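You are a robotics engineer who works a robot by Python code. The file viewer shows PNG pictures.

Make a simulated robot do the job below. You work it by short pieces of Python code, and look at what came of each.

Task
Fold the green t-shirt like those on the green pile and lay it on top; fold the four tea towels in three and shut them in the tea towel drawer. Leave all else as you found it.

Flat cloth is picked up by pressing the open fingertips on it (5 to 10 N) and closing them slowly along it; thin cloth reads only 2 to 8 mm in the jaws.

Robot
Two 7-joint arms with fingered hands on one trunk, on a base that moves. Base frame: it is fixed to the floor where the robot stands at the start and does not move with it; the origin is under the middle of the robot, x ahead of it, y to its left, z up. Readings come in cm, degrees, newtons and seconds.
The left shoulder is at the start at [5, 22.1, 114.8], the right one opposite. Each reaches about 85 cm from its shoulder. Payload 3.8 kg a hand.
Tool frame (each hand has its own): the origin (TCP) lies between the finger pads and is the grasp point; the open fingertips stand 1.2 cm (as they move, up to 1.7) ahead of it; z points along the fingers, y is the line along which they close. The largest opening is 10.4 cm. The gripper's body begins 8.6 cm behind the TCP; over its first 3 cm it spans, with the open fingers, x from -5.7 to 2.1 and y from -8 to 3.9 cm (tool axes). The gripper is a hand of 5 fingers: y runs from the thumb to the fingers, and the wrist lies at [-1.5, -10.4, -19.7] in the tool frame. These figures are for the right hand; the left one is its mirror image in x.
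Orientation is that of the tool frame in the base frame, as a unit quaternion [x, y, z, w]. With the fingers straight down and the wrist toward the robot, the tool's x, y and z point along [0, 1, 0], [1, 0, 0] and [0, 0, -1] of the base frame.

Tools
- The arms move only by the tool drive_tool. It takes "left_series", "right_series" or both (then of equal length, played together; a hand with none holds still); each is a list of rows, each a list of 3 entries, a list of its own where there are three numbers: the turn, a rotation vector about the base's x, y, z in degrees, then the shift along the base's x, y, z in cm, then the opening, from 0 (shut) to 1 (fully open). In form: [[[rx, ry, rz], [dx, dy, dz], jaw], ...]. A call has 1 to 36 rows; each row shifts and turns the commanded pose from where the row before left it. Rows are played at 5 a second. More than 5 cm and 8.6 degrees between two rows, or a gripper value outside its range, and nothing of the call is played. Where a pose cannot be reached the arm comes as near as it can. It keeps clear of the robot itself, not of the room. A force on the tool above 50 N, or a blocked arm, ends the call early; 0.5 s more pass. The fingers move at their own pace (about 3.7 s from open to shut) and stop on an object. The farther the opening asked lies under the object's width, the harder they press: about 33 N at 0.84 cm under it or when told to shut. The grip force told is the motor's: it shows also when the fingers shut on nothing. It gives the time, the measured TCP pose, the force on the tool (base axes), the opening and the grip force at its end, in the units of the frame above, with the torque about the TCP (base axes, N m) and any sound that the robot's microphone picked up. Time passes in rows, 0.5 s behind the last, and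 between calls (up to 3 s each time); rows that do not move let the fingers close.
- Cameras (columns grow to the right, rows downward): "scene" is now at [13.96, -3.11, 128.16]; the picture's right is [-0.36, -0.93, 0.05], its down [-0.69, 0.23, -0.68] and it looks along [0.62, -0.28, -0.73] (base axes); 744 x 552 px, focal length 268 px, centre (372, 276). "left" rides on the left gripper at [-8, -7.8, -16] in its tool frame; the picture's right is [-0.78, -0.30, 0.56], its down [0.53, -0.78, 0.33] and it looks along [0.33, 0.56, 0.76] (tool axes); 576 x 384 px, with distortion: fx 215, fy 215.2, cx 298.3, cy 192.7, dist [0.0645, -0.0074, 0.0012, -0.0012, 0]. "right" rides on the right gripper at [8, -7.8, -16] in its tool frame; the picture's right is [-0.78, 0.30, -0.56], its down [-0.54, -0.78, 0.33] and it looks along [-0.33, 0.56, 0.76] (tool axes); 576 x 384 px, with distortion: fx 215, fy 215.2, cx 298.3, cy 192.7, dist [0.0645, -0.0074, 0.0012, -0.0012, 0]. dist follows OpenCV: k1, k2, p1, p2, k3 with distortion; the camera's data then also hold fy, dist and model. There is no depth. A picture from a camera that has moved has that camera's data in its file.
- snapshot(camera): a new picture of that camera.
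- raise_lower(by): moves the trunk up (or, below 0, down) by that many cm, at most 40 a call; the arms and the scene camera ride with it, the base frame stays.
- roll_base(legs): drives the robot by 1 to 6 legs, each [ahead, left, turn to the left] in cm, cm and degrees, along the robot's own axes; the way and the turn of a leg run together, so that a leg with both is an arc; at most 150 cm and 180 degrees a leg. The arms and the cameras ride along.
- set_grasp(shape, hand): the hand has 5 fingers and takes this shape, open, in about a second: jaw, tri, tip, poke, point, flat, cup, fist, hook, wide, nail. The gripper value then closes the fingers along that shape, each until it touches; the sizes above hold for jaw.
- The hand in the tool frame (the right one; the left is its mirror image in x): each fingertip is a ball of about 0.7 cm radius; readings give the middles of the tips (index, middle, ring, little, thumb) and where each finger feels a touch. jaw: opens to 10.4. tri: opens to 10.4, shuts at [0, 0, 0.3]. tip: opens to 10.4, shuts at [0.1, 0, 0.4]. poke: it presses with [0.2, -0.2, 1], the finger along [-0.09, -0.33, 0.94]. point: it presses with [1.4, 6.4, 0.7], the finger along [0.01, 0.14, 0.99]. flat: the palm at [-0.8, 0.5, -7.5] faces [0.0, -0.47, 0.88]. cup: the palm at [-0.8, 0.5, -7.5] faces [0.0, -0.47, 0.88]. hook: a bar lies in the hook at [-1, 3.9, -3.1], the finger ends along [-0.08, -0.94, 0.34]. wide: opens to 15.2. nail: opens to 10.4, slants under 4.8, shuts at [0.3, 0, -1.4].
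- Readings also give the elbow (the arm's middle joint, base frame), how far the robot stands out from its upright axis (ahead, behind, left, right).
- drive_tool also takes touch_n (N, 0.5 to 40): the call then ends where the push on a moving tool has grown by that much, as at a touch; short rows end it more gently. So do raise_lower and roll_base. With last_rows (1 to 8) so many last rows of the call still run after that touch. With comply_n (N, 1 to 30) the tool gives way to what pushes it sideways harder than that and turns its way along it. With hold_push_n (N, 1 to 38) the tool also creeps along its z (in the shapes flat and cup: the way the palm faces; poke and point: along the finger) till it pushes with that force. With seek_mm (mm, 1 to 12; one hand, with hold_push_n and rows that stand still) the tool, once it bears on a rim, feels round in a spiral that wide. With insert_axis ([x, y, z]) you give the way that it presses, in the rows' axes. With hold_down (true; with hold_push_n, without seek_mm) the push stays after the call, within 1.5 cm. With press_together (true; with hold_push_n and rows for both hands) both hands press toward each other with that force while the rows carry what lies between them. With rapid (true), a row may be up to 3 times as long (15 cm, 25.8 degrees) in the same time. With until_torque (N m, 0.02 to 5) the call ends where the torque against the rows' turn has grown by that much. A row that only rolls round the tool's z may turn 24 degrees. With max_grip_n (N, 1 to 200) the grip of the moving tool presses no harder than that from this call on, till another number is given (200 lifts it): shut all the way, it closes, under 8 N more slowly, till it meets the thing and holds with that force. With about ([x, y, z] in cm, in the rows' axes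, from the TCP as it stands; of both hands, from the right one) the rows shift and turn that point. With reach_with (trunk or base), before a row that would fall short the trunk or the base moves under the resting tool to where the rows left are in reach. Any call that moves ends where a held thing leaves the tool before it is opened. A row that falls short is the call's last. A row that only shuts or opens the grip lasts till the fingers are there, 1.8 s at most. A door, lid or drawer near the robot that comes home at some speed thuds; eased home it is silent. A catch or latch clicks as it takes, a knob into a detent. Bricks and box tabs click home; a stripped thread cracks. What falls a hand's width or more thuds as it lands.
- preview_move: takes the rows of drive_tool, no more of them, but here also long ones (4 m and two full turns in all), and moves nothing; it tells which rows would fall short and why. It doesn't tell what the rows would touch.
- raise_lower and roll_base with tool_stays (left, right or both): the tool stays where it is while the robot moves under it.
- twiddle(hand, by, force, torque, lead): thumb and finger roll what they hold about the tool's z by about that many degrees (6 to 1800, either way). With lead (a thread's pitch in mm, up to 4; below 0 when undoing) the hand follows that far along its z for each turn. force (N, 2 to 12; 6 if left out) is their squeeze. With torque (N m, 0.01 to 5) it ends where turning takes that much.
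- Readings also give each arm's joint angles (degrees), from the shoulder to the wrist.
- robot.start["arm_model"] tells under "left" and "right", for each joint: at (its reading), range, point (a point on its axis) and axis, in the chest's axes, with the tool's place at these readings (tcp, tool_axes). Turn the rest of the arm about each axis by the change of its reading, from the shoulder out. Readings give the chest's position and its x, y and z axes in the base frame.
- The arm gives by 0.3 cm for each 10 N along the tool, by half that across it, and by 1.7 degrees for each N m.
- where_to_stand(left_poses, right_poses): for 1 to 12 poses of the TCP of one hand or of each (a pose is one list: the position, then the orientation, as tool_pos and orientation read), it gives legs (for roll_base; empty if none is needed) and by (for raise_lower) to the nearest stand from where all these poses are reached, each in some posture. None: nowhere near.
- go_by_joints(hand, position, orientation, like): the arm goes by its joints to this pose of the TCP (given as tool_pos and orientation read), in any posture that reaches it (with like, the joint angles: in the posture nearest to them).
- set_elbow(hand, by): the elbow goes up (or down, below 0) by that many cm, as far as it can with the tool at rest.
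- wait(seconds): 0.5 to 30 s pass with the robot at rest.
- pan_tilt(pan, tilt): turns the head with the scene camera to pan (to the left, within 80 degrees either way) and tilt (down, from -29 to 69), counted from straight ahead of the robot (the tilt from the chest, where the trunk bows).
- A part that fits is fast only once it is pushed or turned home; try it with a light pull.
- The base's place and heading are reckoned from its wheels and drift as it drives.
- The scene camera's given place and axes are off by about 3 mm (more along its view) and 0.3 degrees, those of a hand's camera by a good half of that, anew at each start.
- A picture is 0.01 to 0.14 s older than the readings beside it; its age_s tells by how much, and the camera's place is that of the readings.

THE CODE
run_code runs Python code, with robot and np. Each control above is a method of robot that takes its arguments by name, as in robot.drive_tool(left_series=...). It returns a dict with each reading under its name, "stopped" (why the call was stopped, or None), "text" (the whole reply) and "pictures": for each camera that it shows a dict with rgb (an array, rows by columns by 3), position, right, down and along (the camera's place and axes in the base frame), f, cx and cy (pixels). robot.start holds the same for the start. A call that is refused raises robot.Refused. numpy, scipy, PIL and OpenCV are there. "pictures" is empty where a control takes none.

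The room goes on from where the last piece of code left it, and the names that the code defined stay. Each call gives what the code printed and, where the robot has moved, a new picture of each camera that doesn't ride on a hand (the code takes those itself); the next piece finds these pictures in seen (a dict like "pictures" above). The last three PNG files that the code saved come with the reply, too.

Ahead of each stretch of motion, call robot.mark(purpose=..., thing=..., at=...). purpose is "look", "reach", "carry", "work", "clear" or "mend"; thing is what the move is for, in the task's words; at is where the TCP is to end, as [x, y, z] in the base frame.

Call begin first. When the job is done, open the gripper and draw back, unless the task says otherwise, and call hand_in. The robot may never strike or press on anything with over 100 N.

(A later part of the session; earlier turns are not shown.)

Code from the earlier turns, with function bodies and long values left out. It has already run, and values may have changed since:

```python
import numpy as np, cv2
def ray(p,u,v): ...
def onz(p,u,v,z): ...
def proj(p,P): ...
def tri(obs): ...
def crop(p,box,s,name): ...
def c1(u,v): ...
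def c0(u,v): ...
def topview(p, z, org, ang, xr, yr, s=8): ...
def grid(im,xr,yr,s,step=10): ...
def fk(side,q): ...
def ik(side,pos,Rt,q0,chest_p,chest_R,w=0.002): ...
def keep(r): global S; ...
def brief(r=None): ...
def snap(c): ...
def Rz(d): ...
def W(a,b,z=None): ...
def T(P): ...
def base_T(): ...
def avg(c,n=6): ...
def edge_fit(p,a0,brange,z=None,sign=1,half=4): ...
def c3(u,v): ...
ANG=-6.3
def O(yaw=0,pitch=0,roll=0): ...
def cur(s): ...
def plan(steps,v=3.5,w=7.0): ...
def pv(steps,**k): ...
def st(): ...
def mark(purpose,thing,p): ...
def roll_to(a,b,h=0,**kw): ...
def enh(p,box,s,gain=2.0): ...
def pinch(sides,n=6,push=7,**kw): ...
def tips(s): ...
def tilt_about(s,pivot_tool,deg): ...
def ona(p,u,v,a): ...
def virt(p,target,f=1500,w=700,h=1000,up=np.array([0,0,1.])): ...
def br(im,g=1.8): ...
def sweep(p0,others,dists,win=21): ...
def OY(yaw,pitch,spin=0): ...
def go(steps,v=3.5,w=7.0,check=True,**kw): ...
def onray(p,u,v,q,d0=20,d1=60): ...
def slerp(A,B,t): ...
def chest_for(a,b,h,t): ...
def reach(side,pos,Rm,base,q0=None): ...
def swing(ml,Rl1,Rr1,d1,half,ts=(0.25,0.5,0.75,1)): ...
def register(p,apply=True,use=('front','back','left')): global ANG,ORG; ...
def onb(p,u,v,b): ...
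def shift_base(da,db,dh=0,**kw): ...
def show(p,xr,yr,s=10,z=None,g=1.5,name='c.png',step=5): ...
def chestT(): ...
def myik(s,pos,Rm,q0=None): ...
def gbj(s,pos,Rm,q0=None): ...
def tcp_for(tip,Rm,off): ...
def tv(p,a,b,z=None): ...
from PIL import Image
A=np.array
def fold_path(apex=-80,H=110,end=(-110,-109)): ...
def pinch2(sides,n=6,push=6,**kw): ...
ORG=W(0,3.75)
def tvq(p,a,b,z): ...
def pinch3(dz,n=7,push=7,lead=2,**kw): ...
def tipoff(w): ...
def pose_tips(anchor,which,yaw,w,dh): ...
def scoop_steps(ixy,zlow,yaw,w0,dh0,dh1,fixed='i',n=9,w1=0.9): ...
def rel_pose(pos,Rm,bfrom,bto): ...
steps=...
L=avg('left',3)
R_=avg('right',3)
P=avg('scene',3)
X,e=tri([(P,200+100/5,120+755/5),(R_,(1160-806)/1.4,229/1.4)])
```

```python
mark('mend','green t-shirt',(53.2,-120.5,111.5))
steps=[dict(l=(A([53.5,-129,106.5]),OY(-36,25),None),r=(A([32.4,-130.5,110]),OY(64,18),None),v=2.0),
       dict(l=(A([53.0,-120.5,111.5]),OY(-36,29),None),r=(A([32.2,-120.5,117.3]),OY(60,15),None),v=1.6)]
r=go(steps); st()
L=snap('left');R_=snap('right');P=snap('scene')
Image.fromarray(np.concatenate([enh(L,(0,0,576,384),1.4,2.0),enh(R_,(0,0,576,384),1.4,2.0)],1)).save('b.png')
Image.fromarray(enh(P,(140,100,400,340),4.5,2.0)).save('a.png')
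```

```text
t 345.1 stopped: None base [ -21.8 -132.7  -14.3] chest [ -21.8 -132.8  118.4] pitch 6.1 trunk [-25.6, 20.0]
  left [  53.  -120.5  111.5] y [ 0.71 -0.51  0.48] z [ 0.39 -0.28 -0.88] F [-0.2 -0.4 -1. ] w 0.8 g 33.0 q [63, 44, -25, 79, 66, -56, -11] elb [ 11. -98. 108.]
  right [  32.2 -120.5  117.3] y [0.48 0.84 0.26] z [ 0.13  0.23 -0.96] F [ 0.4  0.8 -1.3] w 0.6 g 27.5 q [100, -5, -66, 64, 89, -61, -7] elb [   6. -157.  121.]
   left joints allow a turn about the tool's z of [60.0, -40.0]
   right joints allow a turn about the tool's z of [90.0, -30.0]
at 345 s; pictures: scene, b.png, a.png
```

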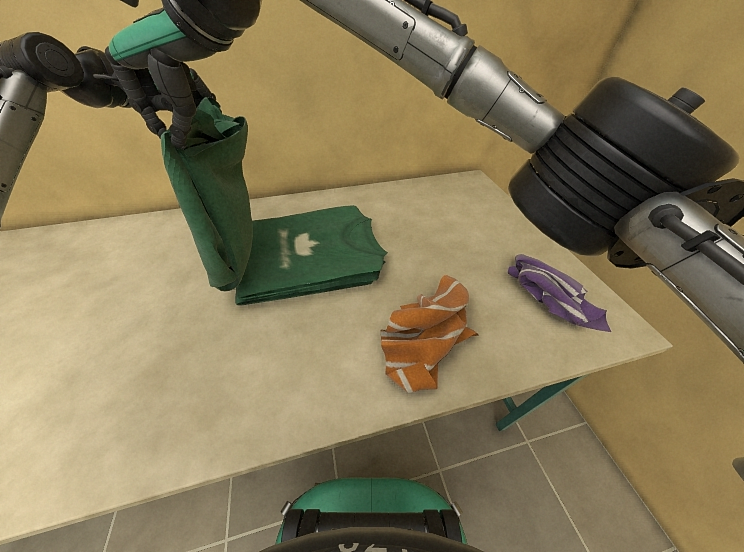

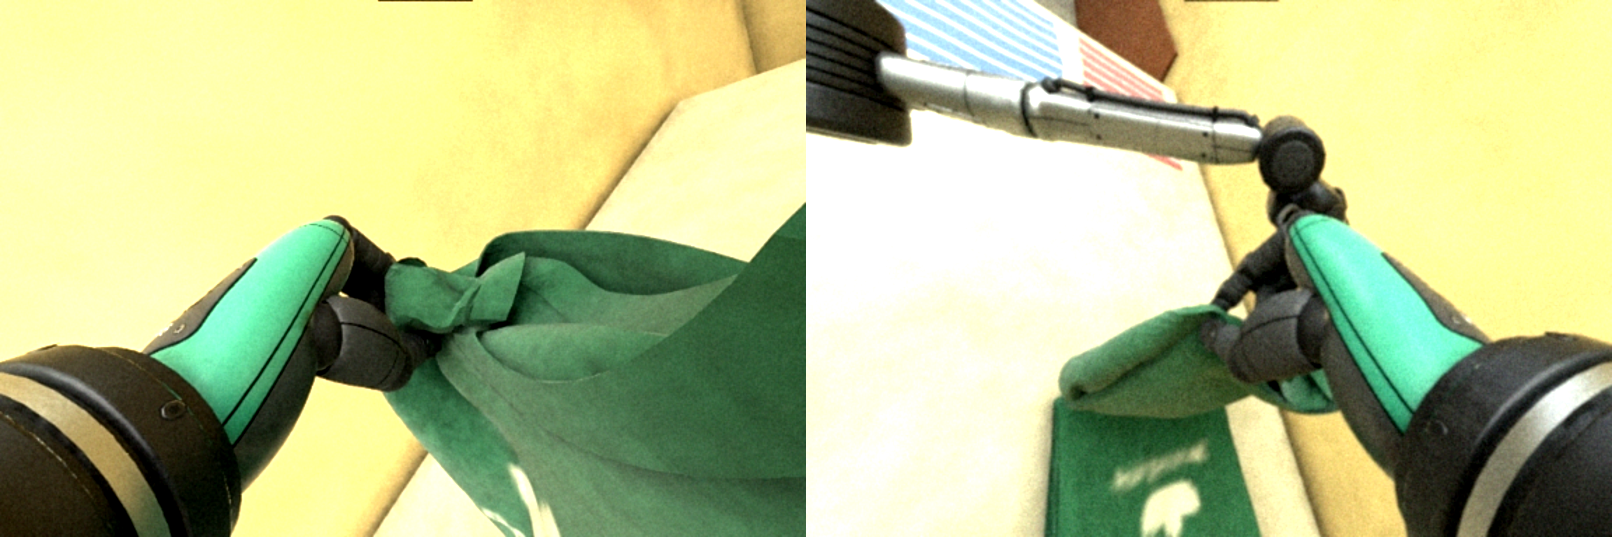

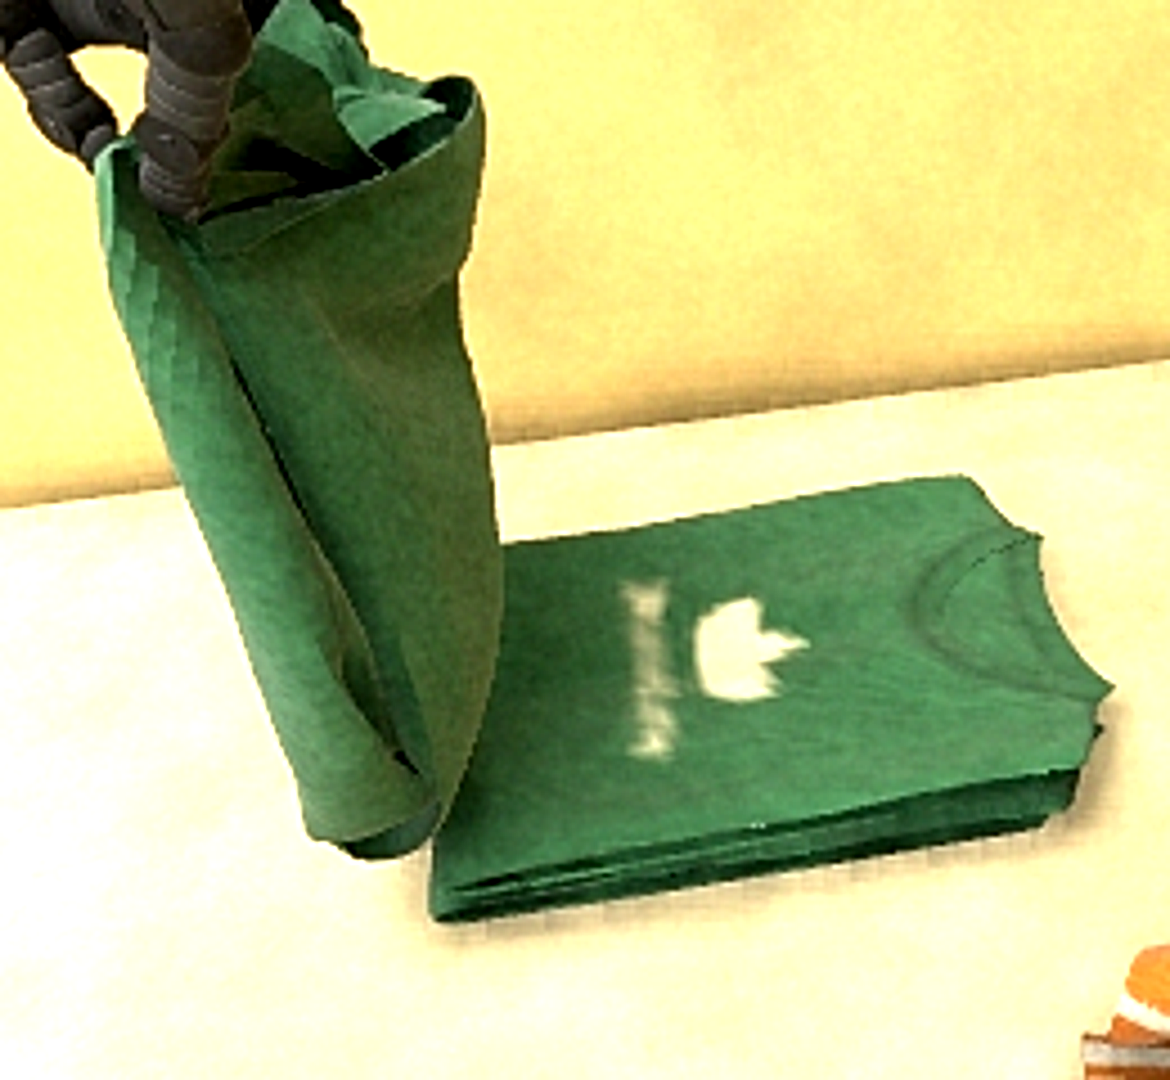

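```python
R_=snap('right');P=snap('scene')
a=enh(P,(170,200,290,320),6.5,2.4); b=enh(R_,(160,200,310,350),5.2,2.2)
Image.fromarray(np.concatenate([a,b],1)).save('a.png')
X,e=tri([(P,237.8,278.9),(R_,189,290.7)]); print(T(X).round(1),np.round(e,2))
```

```text
[  32.  -118.3   90.3] [0.04 0.04]
at 347 s; pictures: a.png
```

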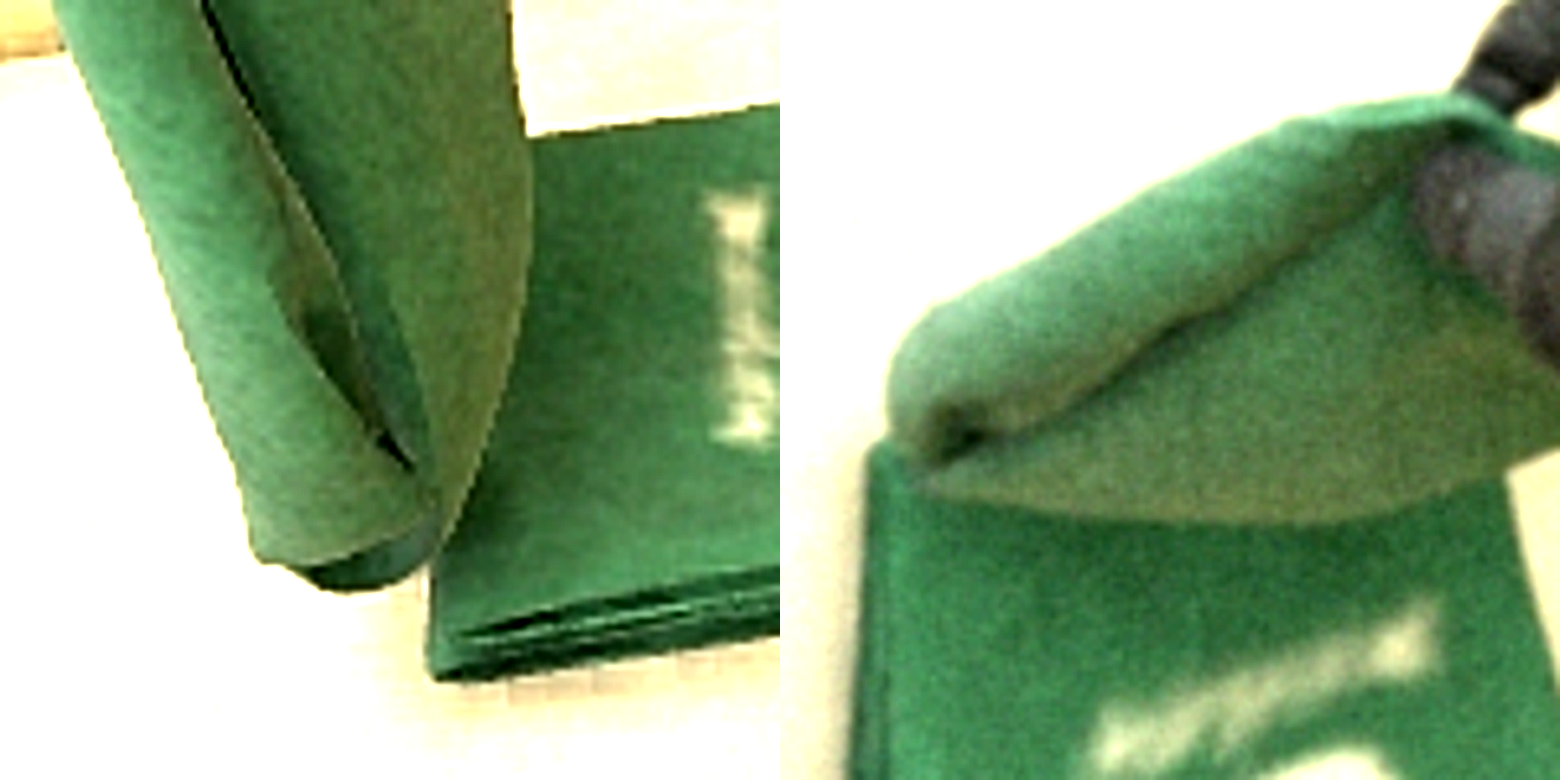

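```python
mark('carry','green t-shirt',(53.3,-138,95))
steps=[dict(l=(A([52.4,-120.3,108.3]),OY(-36,29),None),r=(A([31.3,-122.5,114]),OY(61,15),None),v=1.2),
       dict(l=(A([52.8,-127.1,106]),OY(-36,26),None),r=(A([31.7,-130.6,111.4]),OY(65,18),None),v=2.0),
       dict(l=(A([53.1,-134.3,100.8]),OY(-38,21),None),r=(A([32.1,-139.5,104.6]),OY(70,22),None),v=2.0),
       dict(l=(A([53.3,-138.2,94.9]),OY(-40,16),None),r=(A([32.4,-144.2,96.7]),OY(74,25),None),v=2.0)]
r=go(steps); st()
L=avg('left',3);R_=avg('right',3);P=avg('scene',3)
Image.fromarray(np.concatenate([enh(L,(0,0,576,384),1.4,2.0),enh(R_,(0,0,576,384),1.4,2.0)],1)).save('b.png')
Image.fromarray(enh(P,(200,120,440,340),5,2.0)).save('a.png')
show(P,(20,70),(-160,-105),16,z=88.5,name='c.png')
```

```text
t 351.3 stopped: None base [ -21.8 -132.7  -14.3] chest [ -21.8 -132.8  118.4] pitch 6.1 trunk [-25.6, 20.0]
  left [  53.3 -138.2   95. ] y [ 0.74 -0.62  0.28] z [ 0.21 -0.18 -0.96] F [-0.3 -0.3 -0.6] w 0.81 g 32.7 q [66, 20, -39, 57, 51, -50, -9] elb [  14. -111.  106.]
  right [  32.4 -144.2   96.7] y [0.25 0.87 0.42] z [ 0.12  0.41 -0.91] F [-0.1  0.8 -0.1] w 0.6 g 28.4 q [67, 26, -56, 73, 111, -62, -60] elb [  -2. -172.  106.]
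   left joints allow a turn about the tool's z of [30.0, -90.0]
   right joints allow a turn about the tool's z of [220.0, -60.0]
at 352 s; pictures: scene, b.png, a.png, c.png
```

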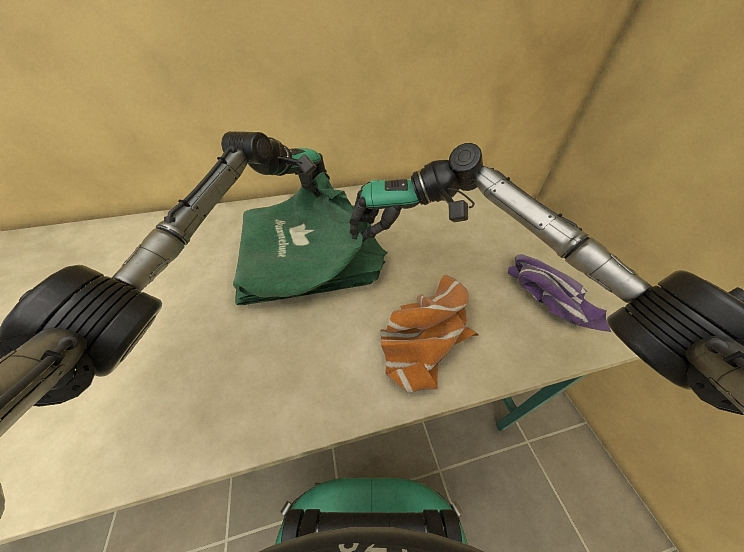

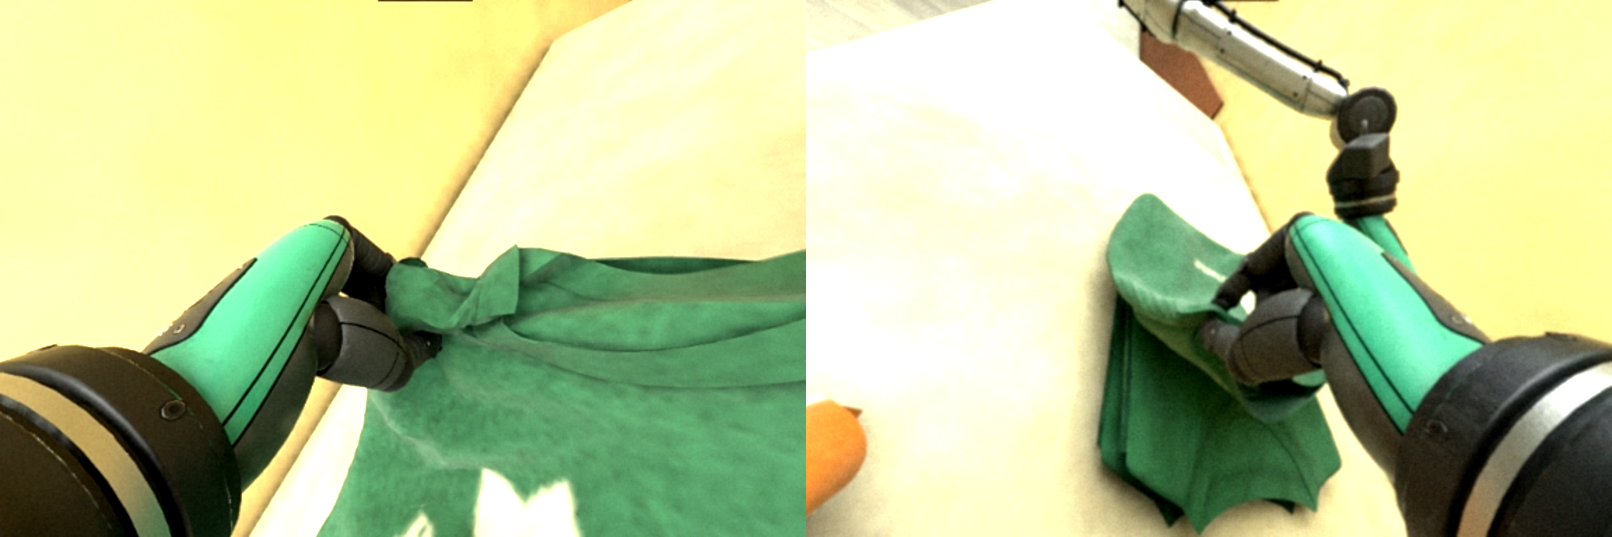

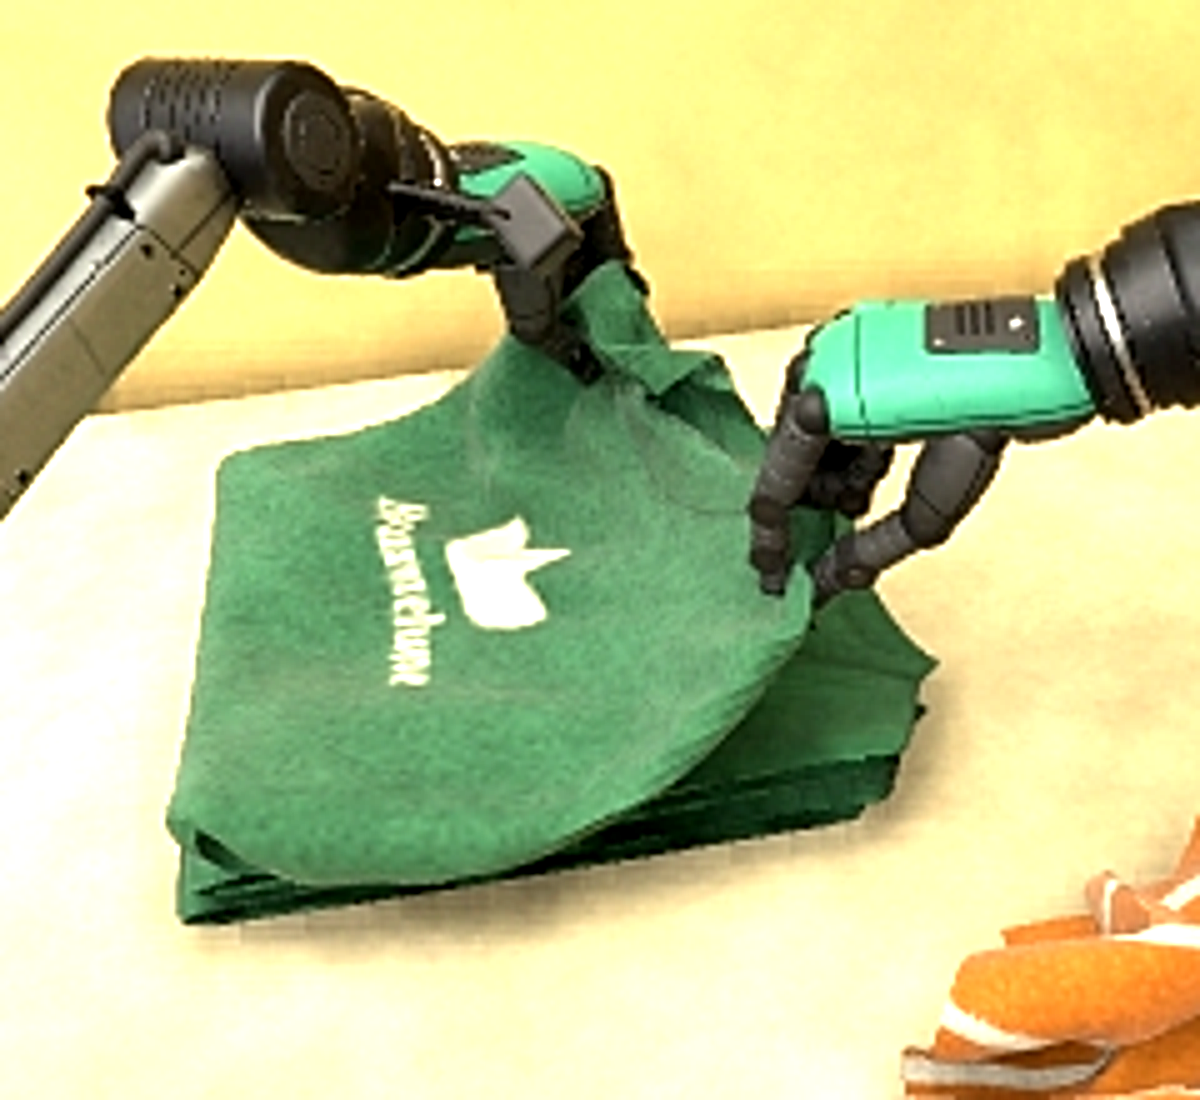

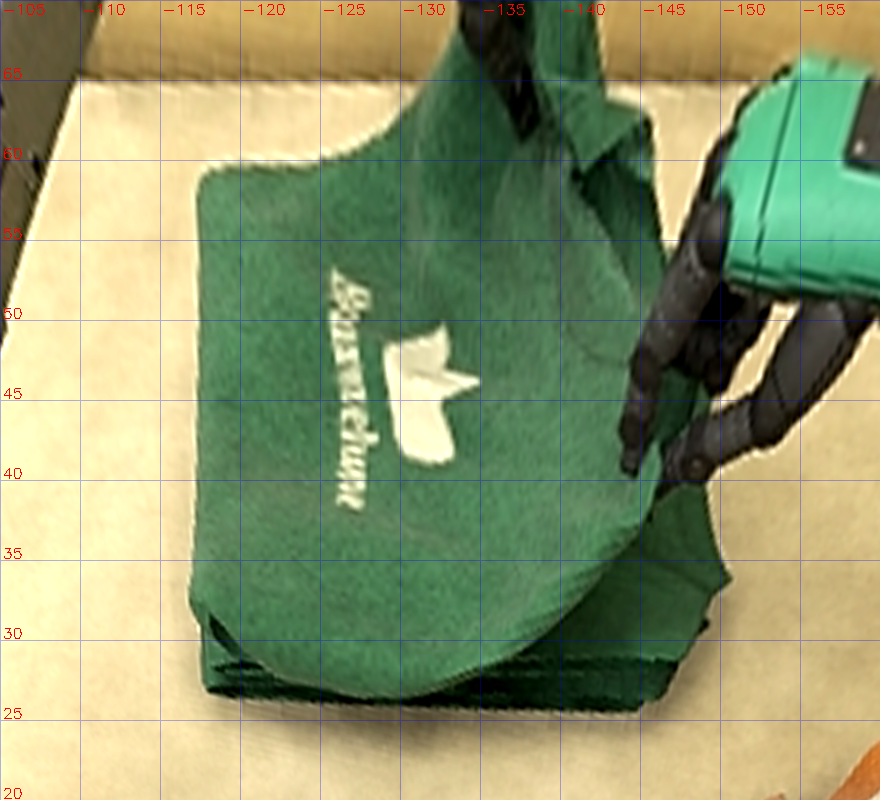

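```python
mark('carry','green t-shirt',(53.6,-140.4,89.6))
keep(robot.raise_lower(by=-4))
r=go([dict(l=(A([53.7,-140.5,89.4]),OY(-42,10),None),r=(A([33.0,-146.2,89.4]),OY(78,26),None),v=1.2)]); st()
L=avg('left',3);R_=avg('right',3);P=avg('scene',3)
Image.fromarray(np.concatenate([enh(L,(0,0,576,384),1.4,2.0),enh(R_,(0,0,576,384),1.4,2.0)],1)).save('b.png')
Image.fromarray(enh(P,(200,100,440,320),5,2.0)).save('a.png')
show(P,(20,70),(-160,-105),16,z=88.5,name='c.png')
```

```text
t 354.2 stopped: None base [ -21.8 -132.7  -14.3] chest [ -20.6 -133.1  114.3] pitch 8.7 trunk [-21.6, 24.0]
  left [  53.8 -140.5   89.3] y [ 0.73 -0.66  0.17] z [ 0.13 -0.11 -0.99] F [-0.3 -0.2 -0.5] w 0.78 g 32.9 q [70, 10, -30, 49, 42, -57, -15] elb [  15. -116.  102.]
  right [  33.1 -146.1   89.4] y [0.18 0.88 0.44] z [ 0.09  0.43 -0.9 ] F [-0.1  0.7  0. ] w 0.6 g 28.2 q [57, 15, -32, 68, 92, -80, -67] elb [  -1. -167.   97.]
   left joints allow a turn about the tool's z of [20.0, -80.0]
   right joints allow a turn about the tool's z of [230.0, -50.0]
at 355 s; pictures: scene, b.png, a.png, c.png
```

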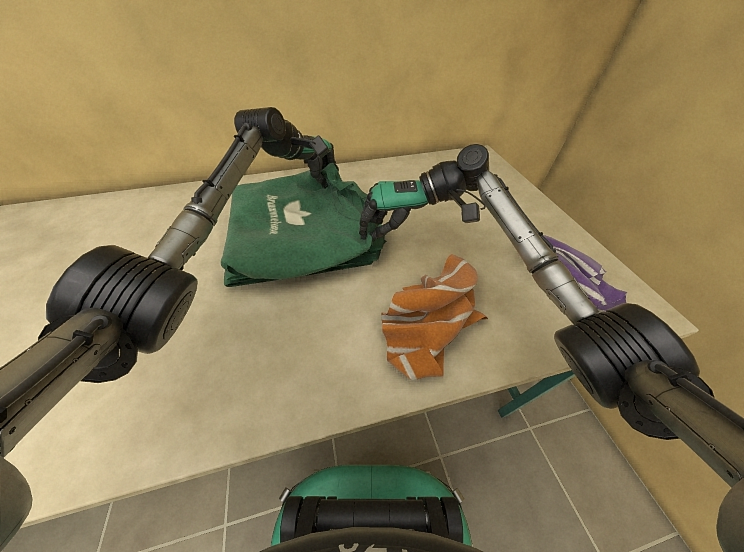

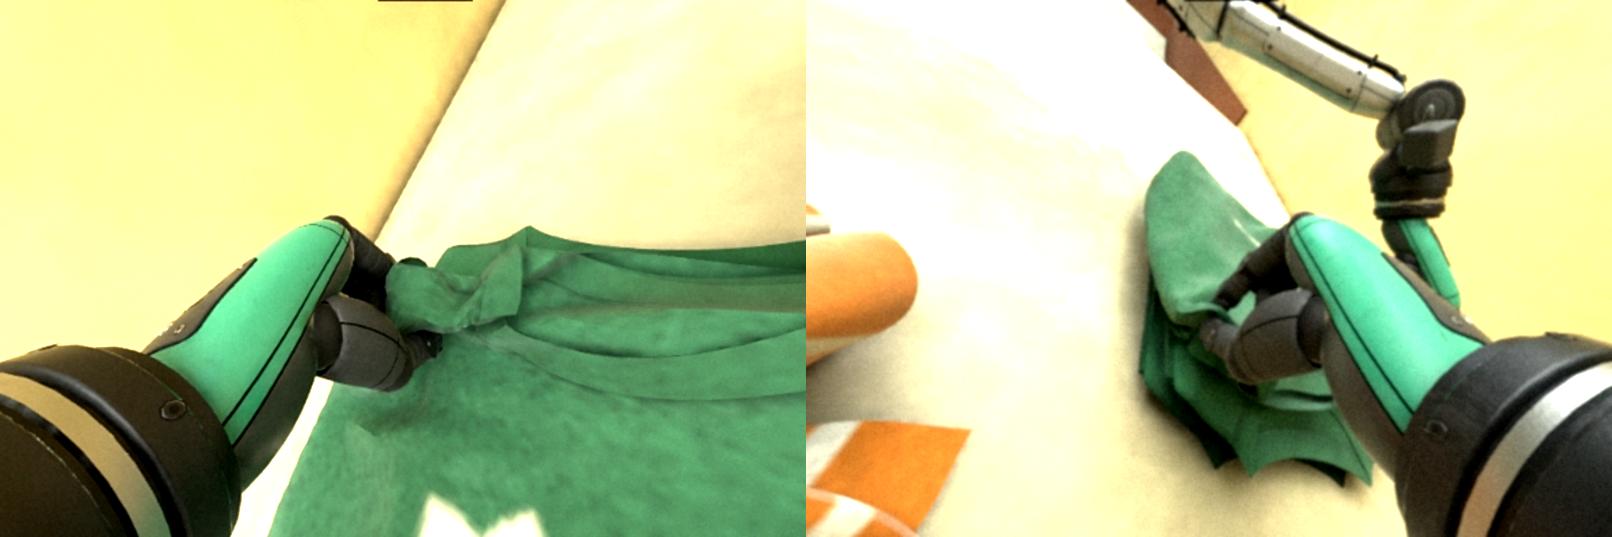

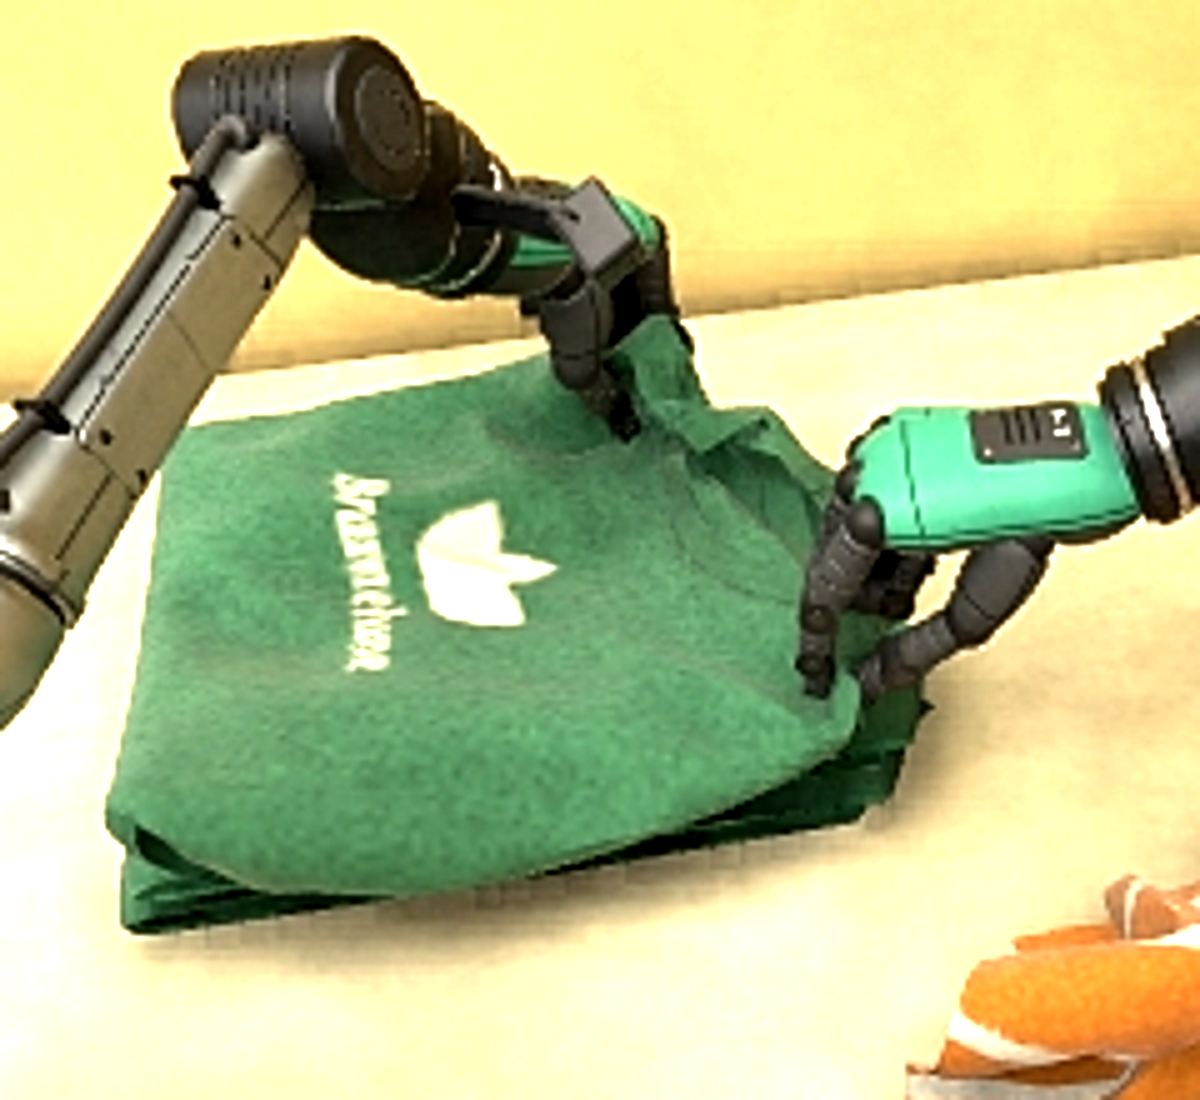

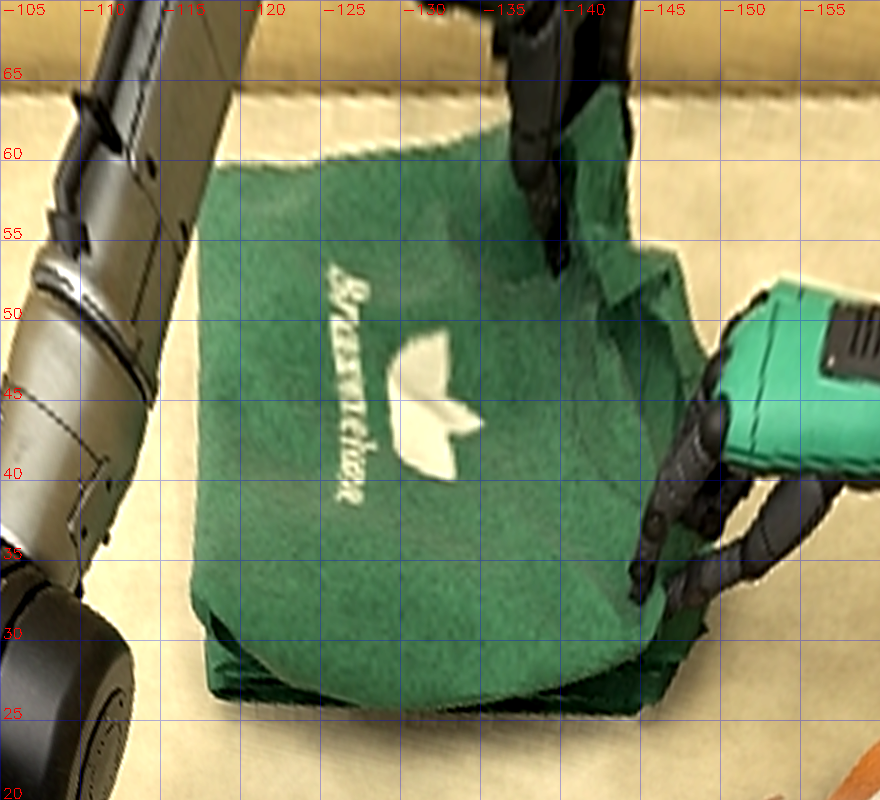

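```python
mark('clear','green t-shirt',(55,-143,97))
pl,Rl=cur('left'); pr,Rr=cur('right')
yl=Rl[:,1]*[1,1,0]; yr=Rr[:,1]*[1,1,0]
steps=[dict(l=(pl+yl*3.4+[0,0,0.9],OY(-42,14),0.72),r=(pr-yr*2.0+[0,0,0.6],OY(78,18),0.45),n=12),
       dict(l=(pl+yl*4.6+[0,0,3.5],OY(-40,18),0.72),r=(pr-yr*4.5+[0,0,3.0],OY(78,18),0.45),v=1.5),
       dict(l=(A([50,-141,100]),OY(-35,20),0.6),r=(A([28,-153,100]),OY(60,15),0.5),v=3)]
r=go(steps); st()
L=avg('left',3);R_=avg('right',3);P=avg('scene',3)
Image.fromarray(np.concatenate([enh(L,(0,0,576,384),1.4,2.0),enh(R_,(0,0,576,384),1.4,2.0)],1)).save('b.png')
Image.fromarray(enh(P,(200,100,440,320),5,2.0)).save('a.png')
ims=[show(p,(20,70),(-157,-110),12,z=88,name=None) for p in (P,L,R_)]
Image.fromarray(np.concatenate(ims,1)).save('c.png')
```

```text
t 359.0 stopped: None base [ -21.8 -132.7  -14.3] chest [ -20.6 -133.1  114.3] pitch 8.7 trunk [-21.6, 24.0]
  left [  49.9 -141.   100. ] y [ 0.77 -0.54  0.34] z [ 0.28 -0.2  -0.94] F [ 0.  -0.4 -0.1] w 6.19 g 0.0 q [63, 16, -27, 79, 32, -66, 6] elb [  14. -112.   99.]
  right [  28.  -153.    99.9] y [0.48 0.83 0.26] z [ 0.13  0.23 -0.96] F [-0.2  0.4  0. ] w 5.05 g 0.0 q [57, 31, -27, 98, 84, -82, -32] elb [  -5. -174.   99.]
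   left joints allow a turn about the tool's z of [70.0, -110.0]
   right joints allow a turn about the tool's z of [220.0, -140.0]
at 359 s; pictures: scene, b.png, a.png, c.png
```

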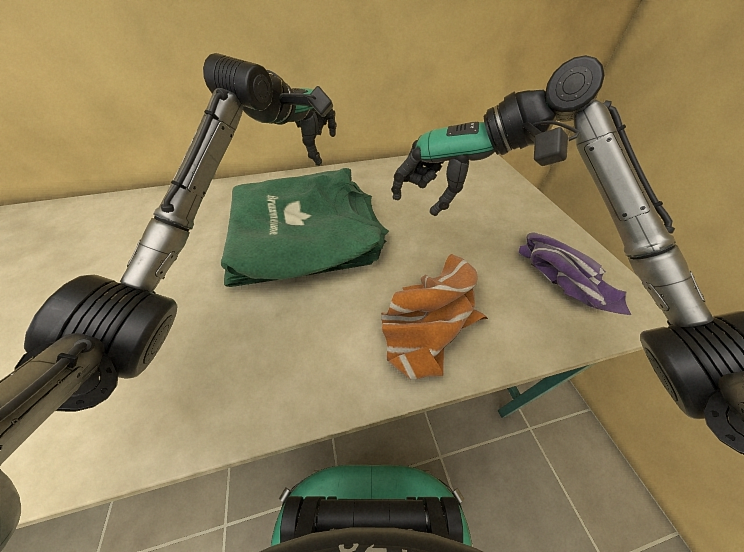

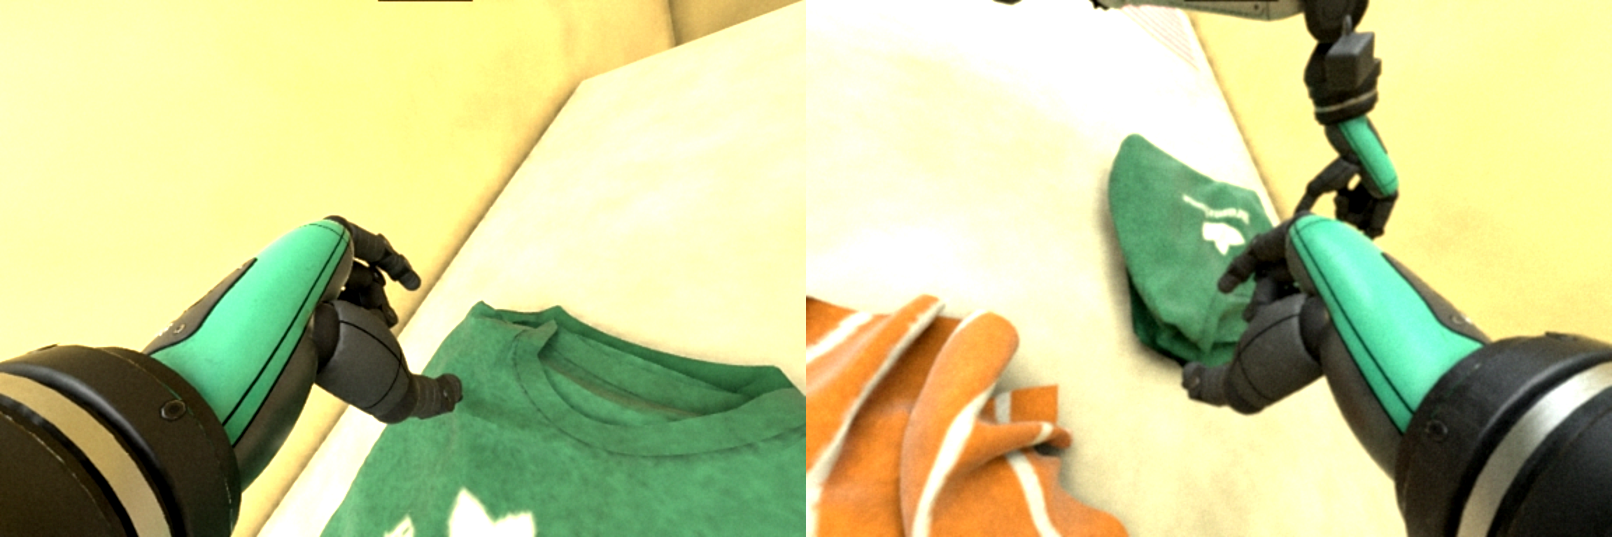

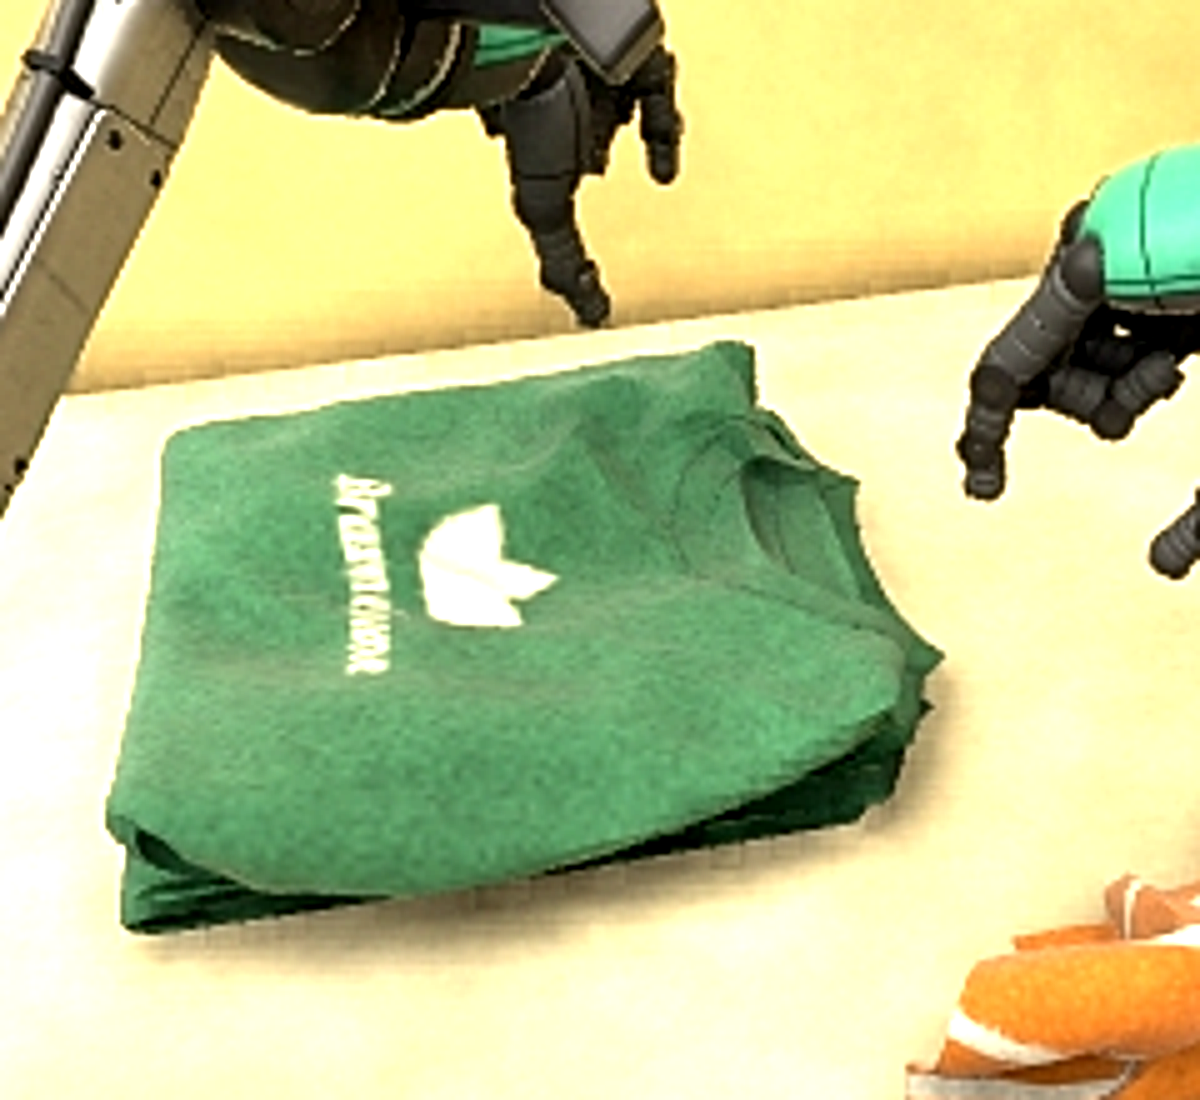

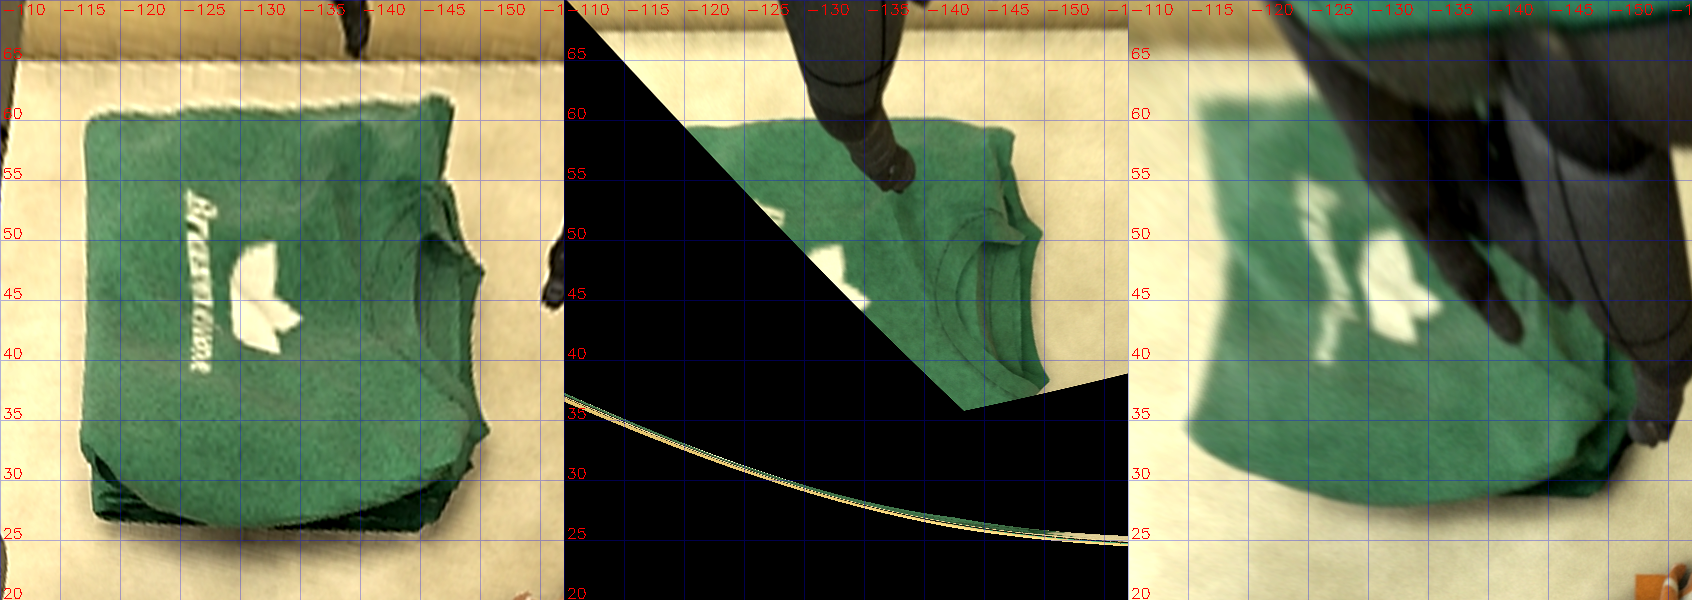

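```python
P=avg('scene',8);L=avg('left',8);R_=avg('right',8)
def edge_a(p,b,z,rng,side):
    s=20; im=topview(p,z,ORG,ANG,rng,(b-0.5,b+0.5),s).astype(float).mean(1)
    g=(im[:,1]-im[:,0])/(im.sum(1)+30); return im,g
for nm,p in(('P',P),('L',L),('R',R_)): print(nm,T(p['position']).round(1))
Image.fromarray(enh(P,(210,150,400,300),8,2.6)).save('a.png')
Image.fromarray(np.concatenate([enh(R_,(190,70,350,290),4.5,2.4),enh(L,(220,164,440,384),4.5,2.4)],1)).save('b.png')
ims=[show(p,(22,66),(-153,-113),14,z=87,name=None,step=2) for p in (P,L,R_)]
Image.fromarray(np.concatenate(ims,1)).save('c.png')
```

```text
P [  -7.7 -136.4  126.6]
L [  34.9 -140.1  112.4]
R [  15.1 -159.1  113.3]
at 359 s; pictures: a.png, b.png, c.png
```

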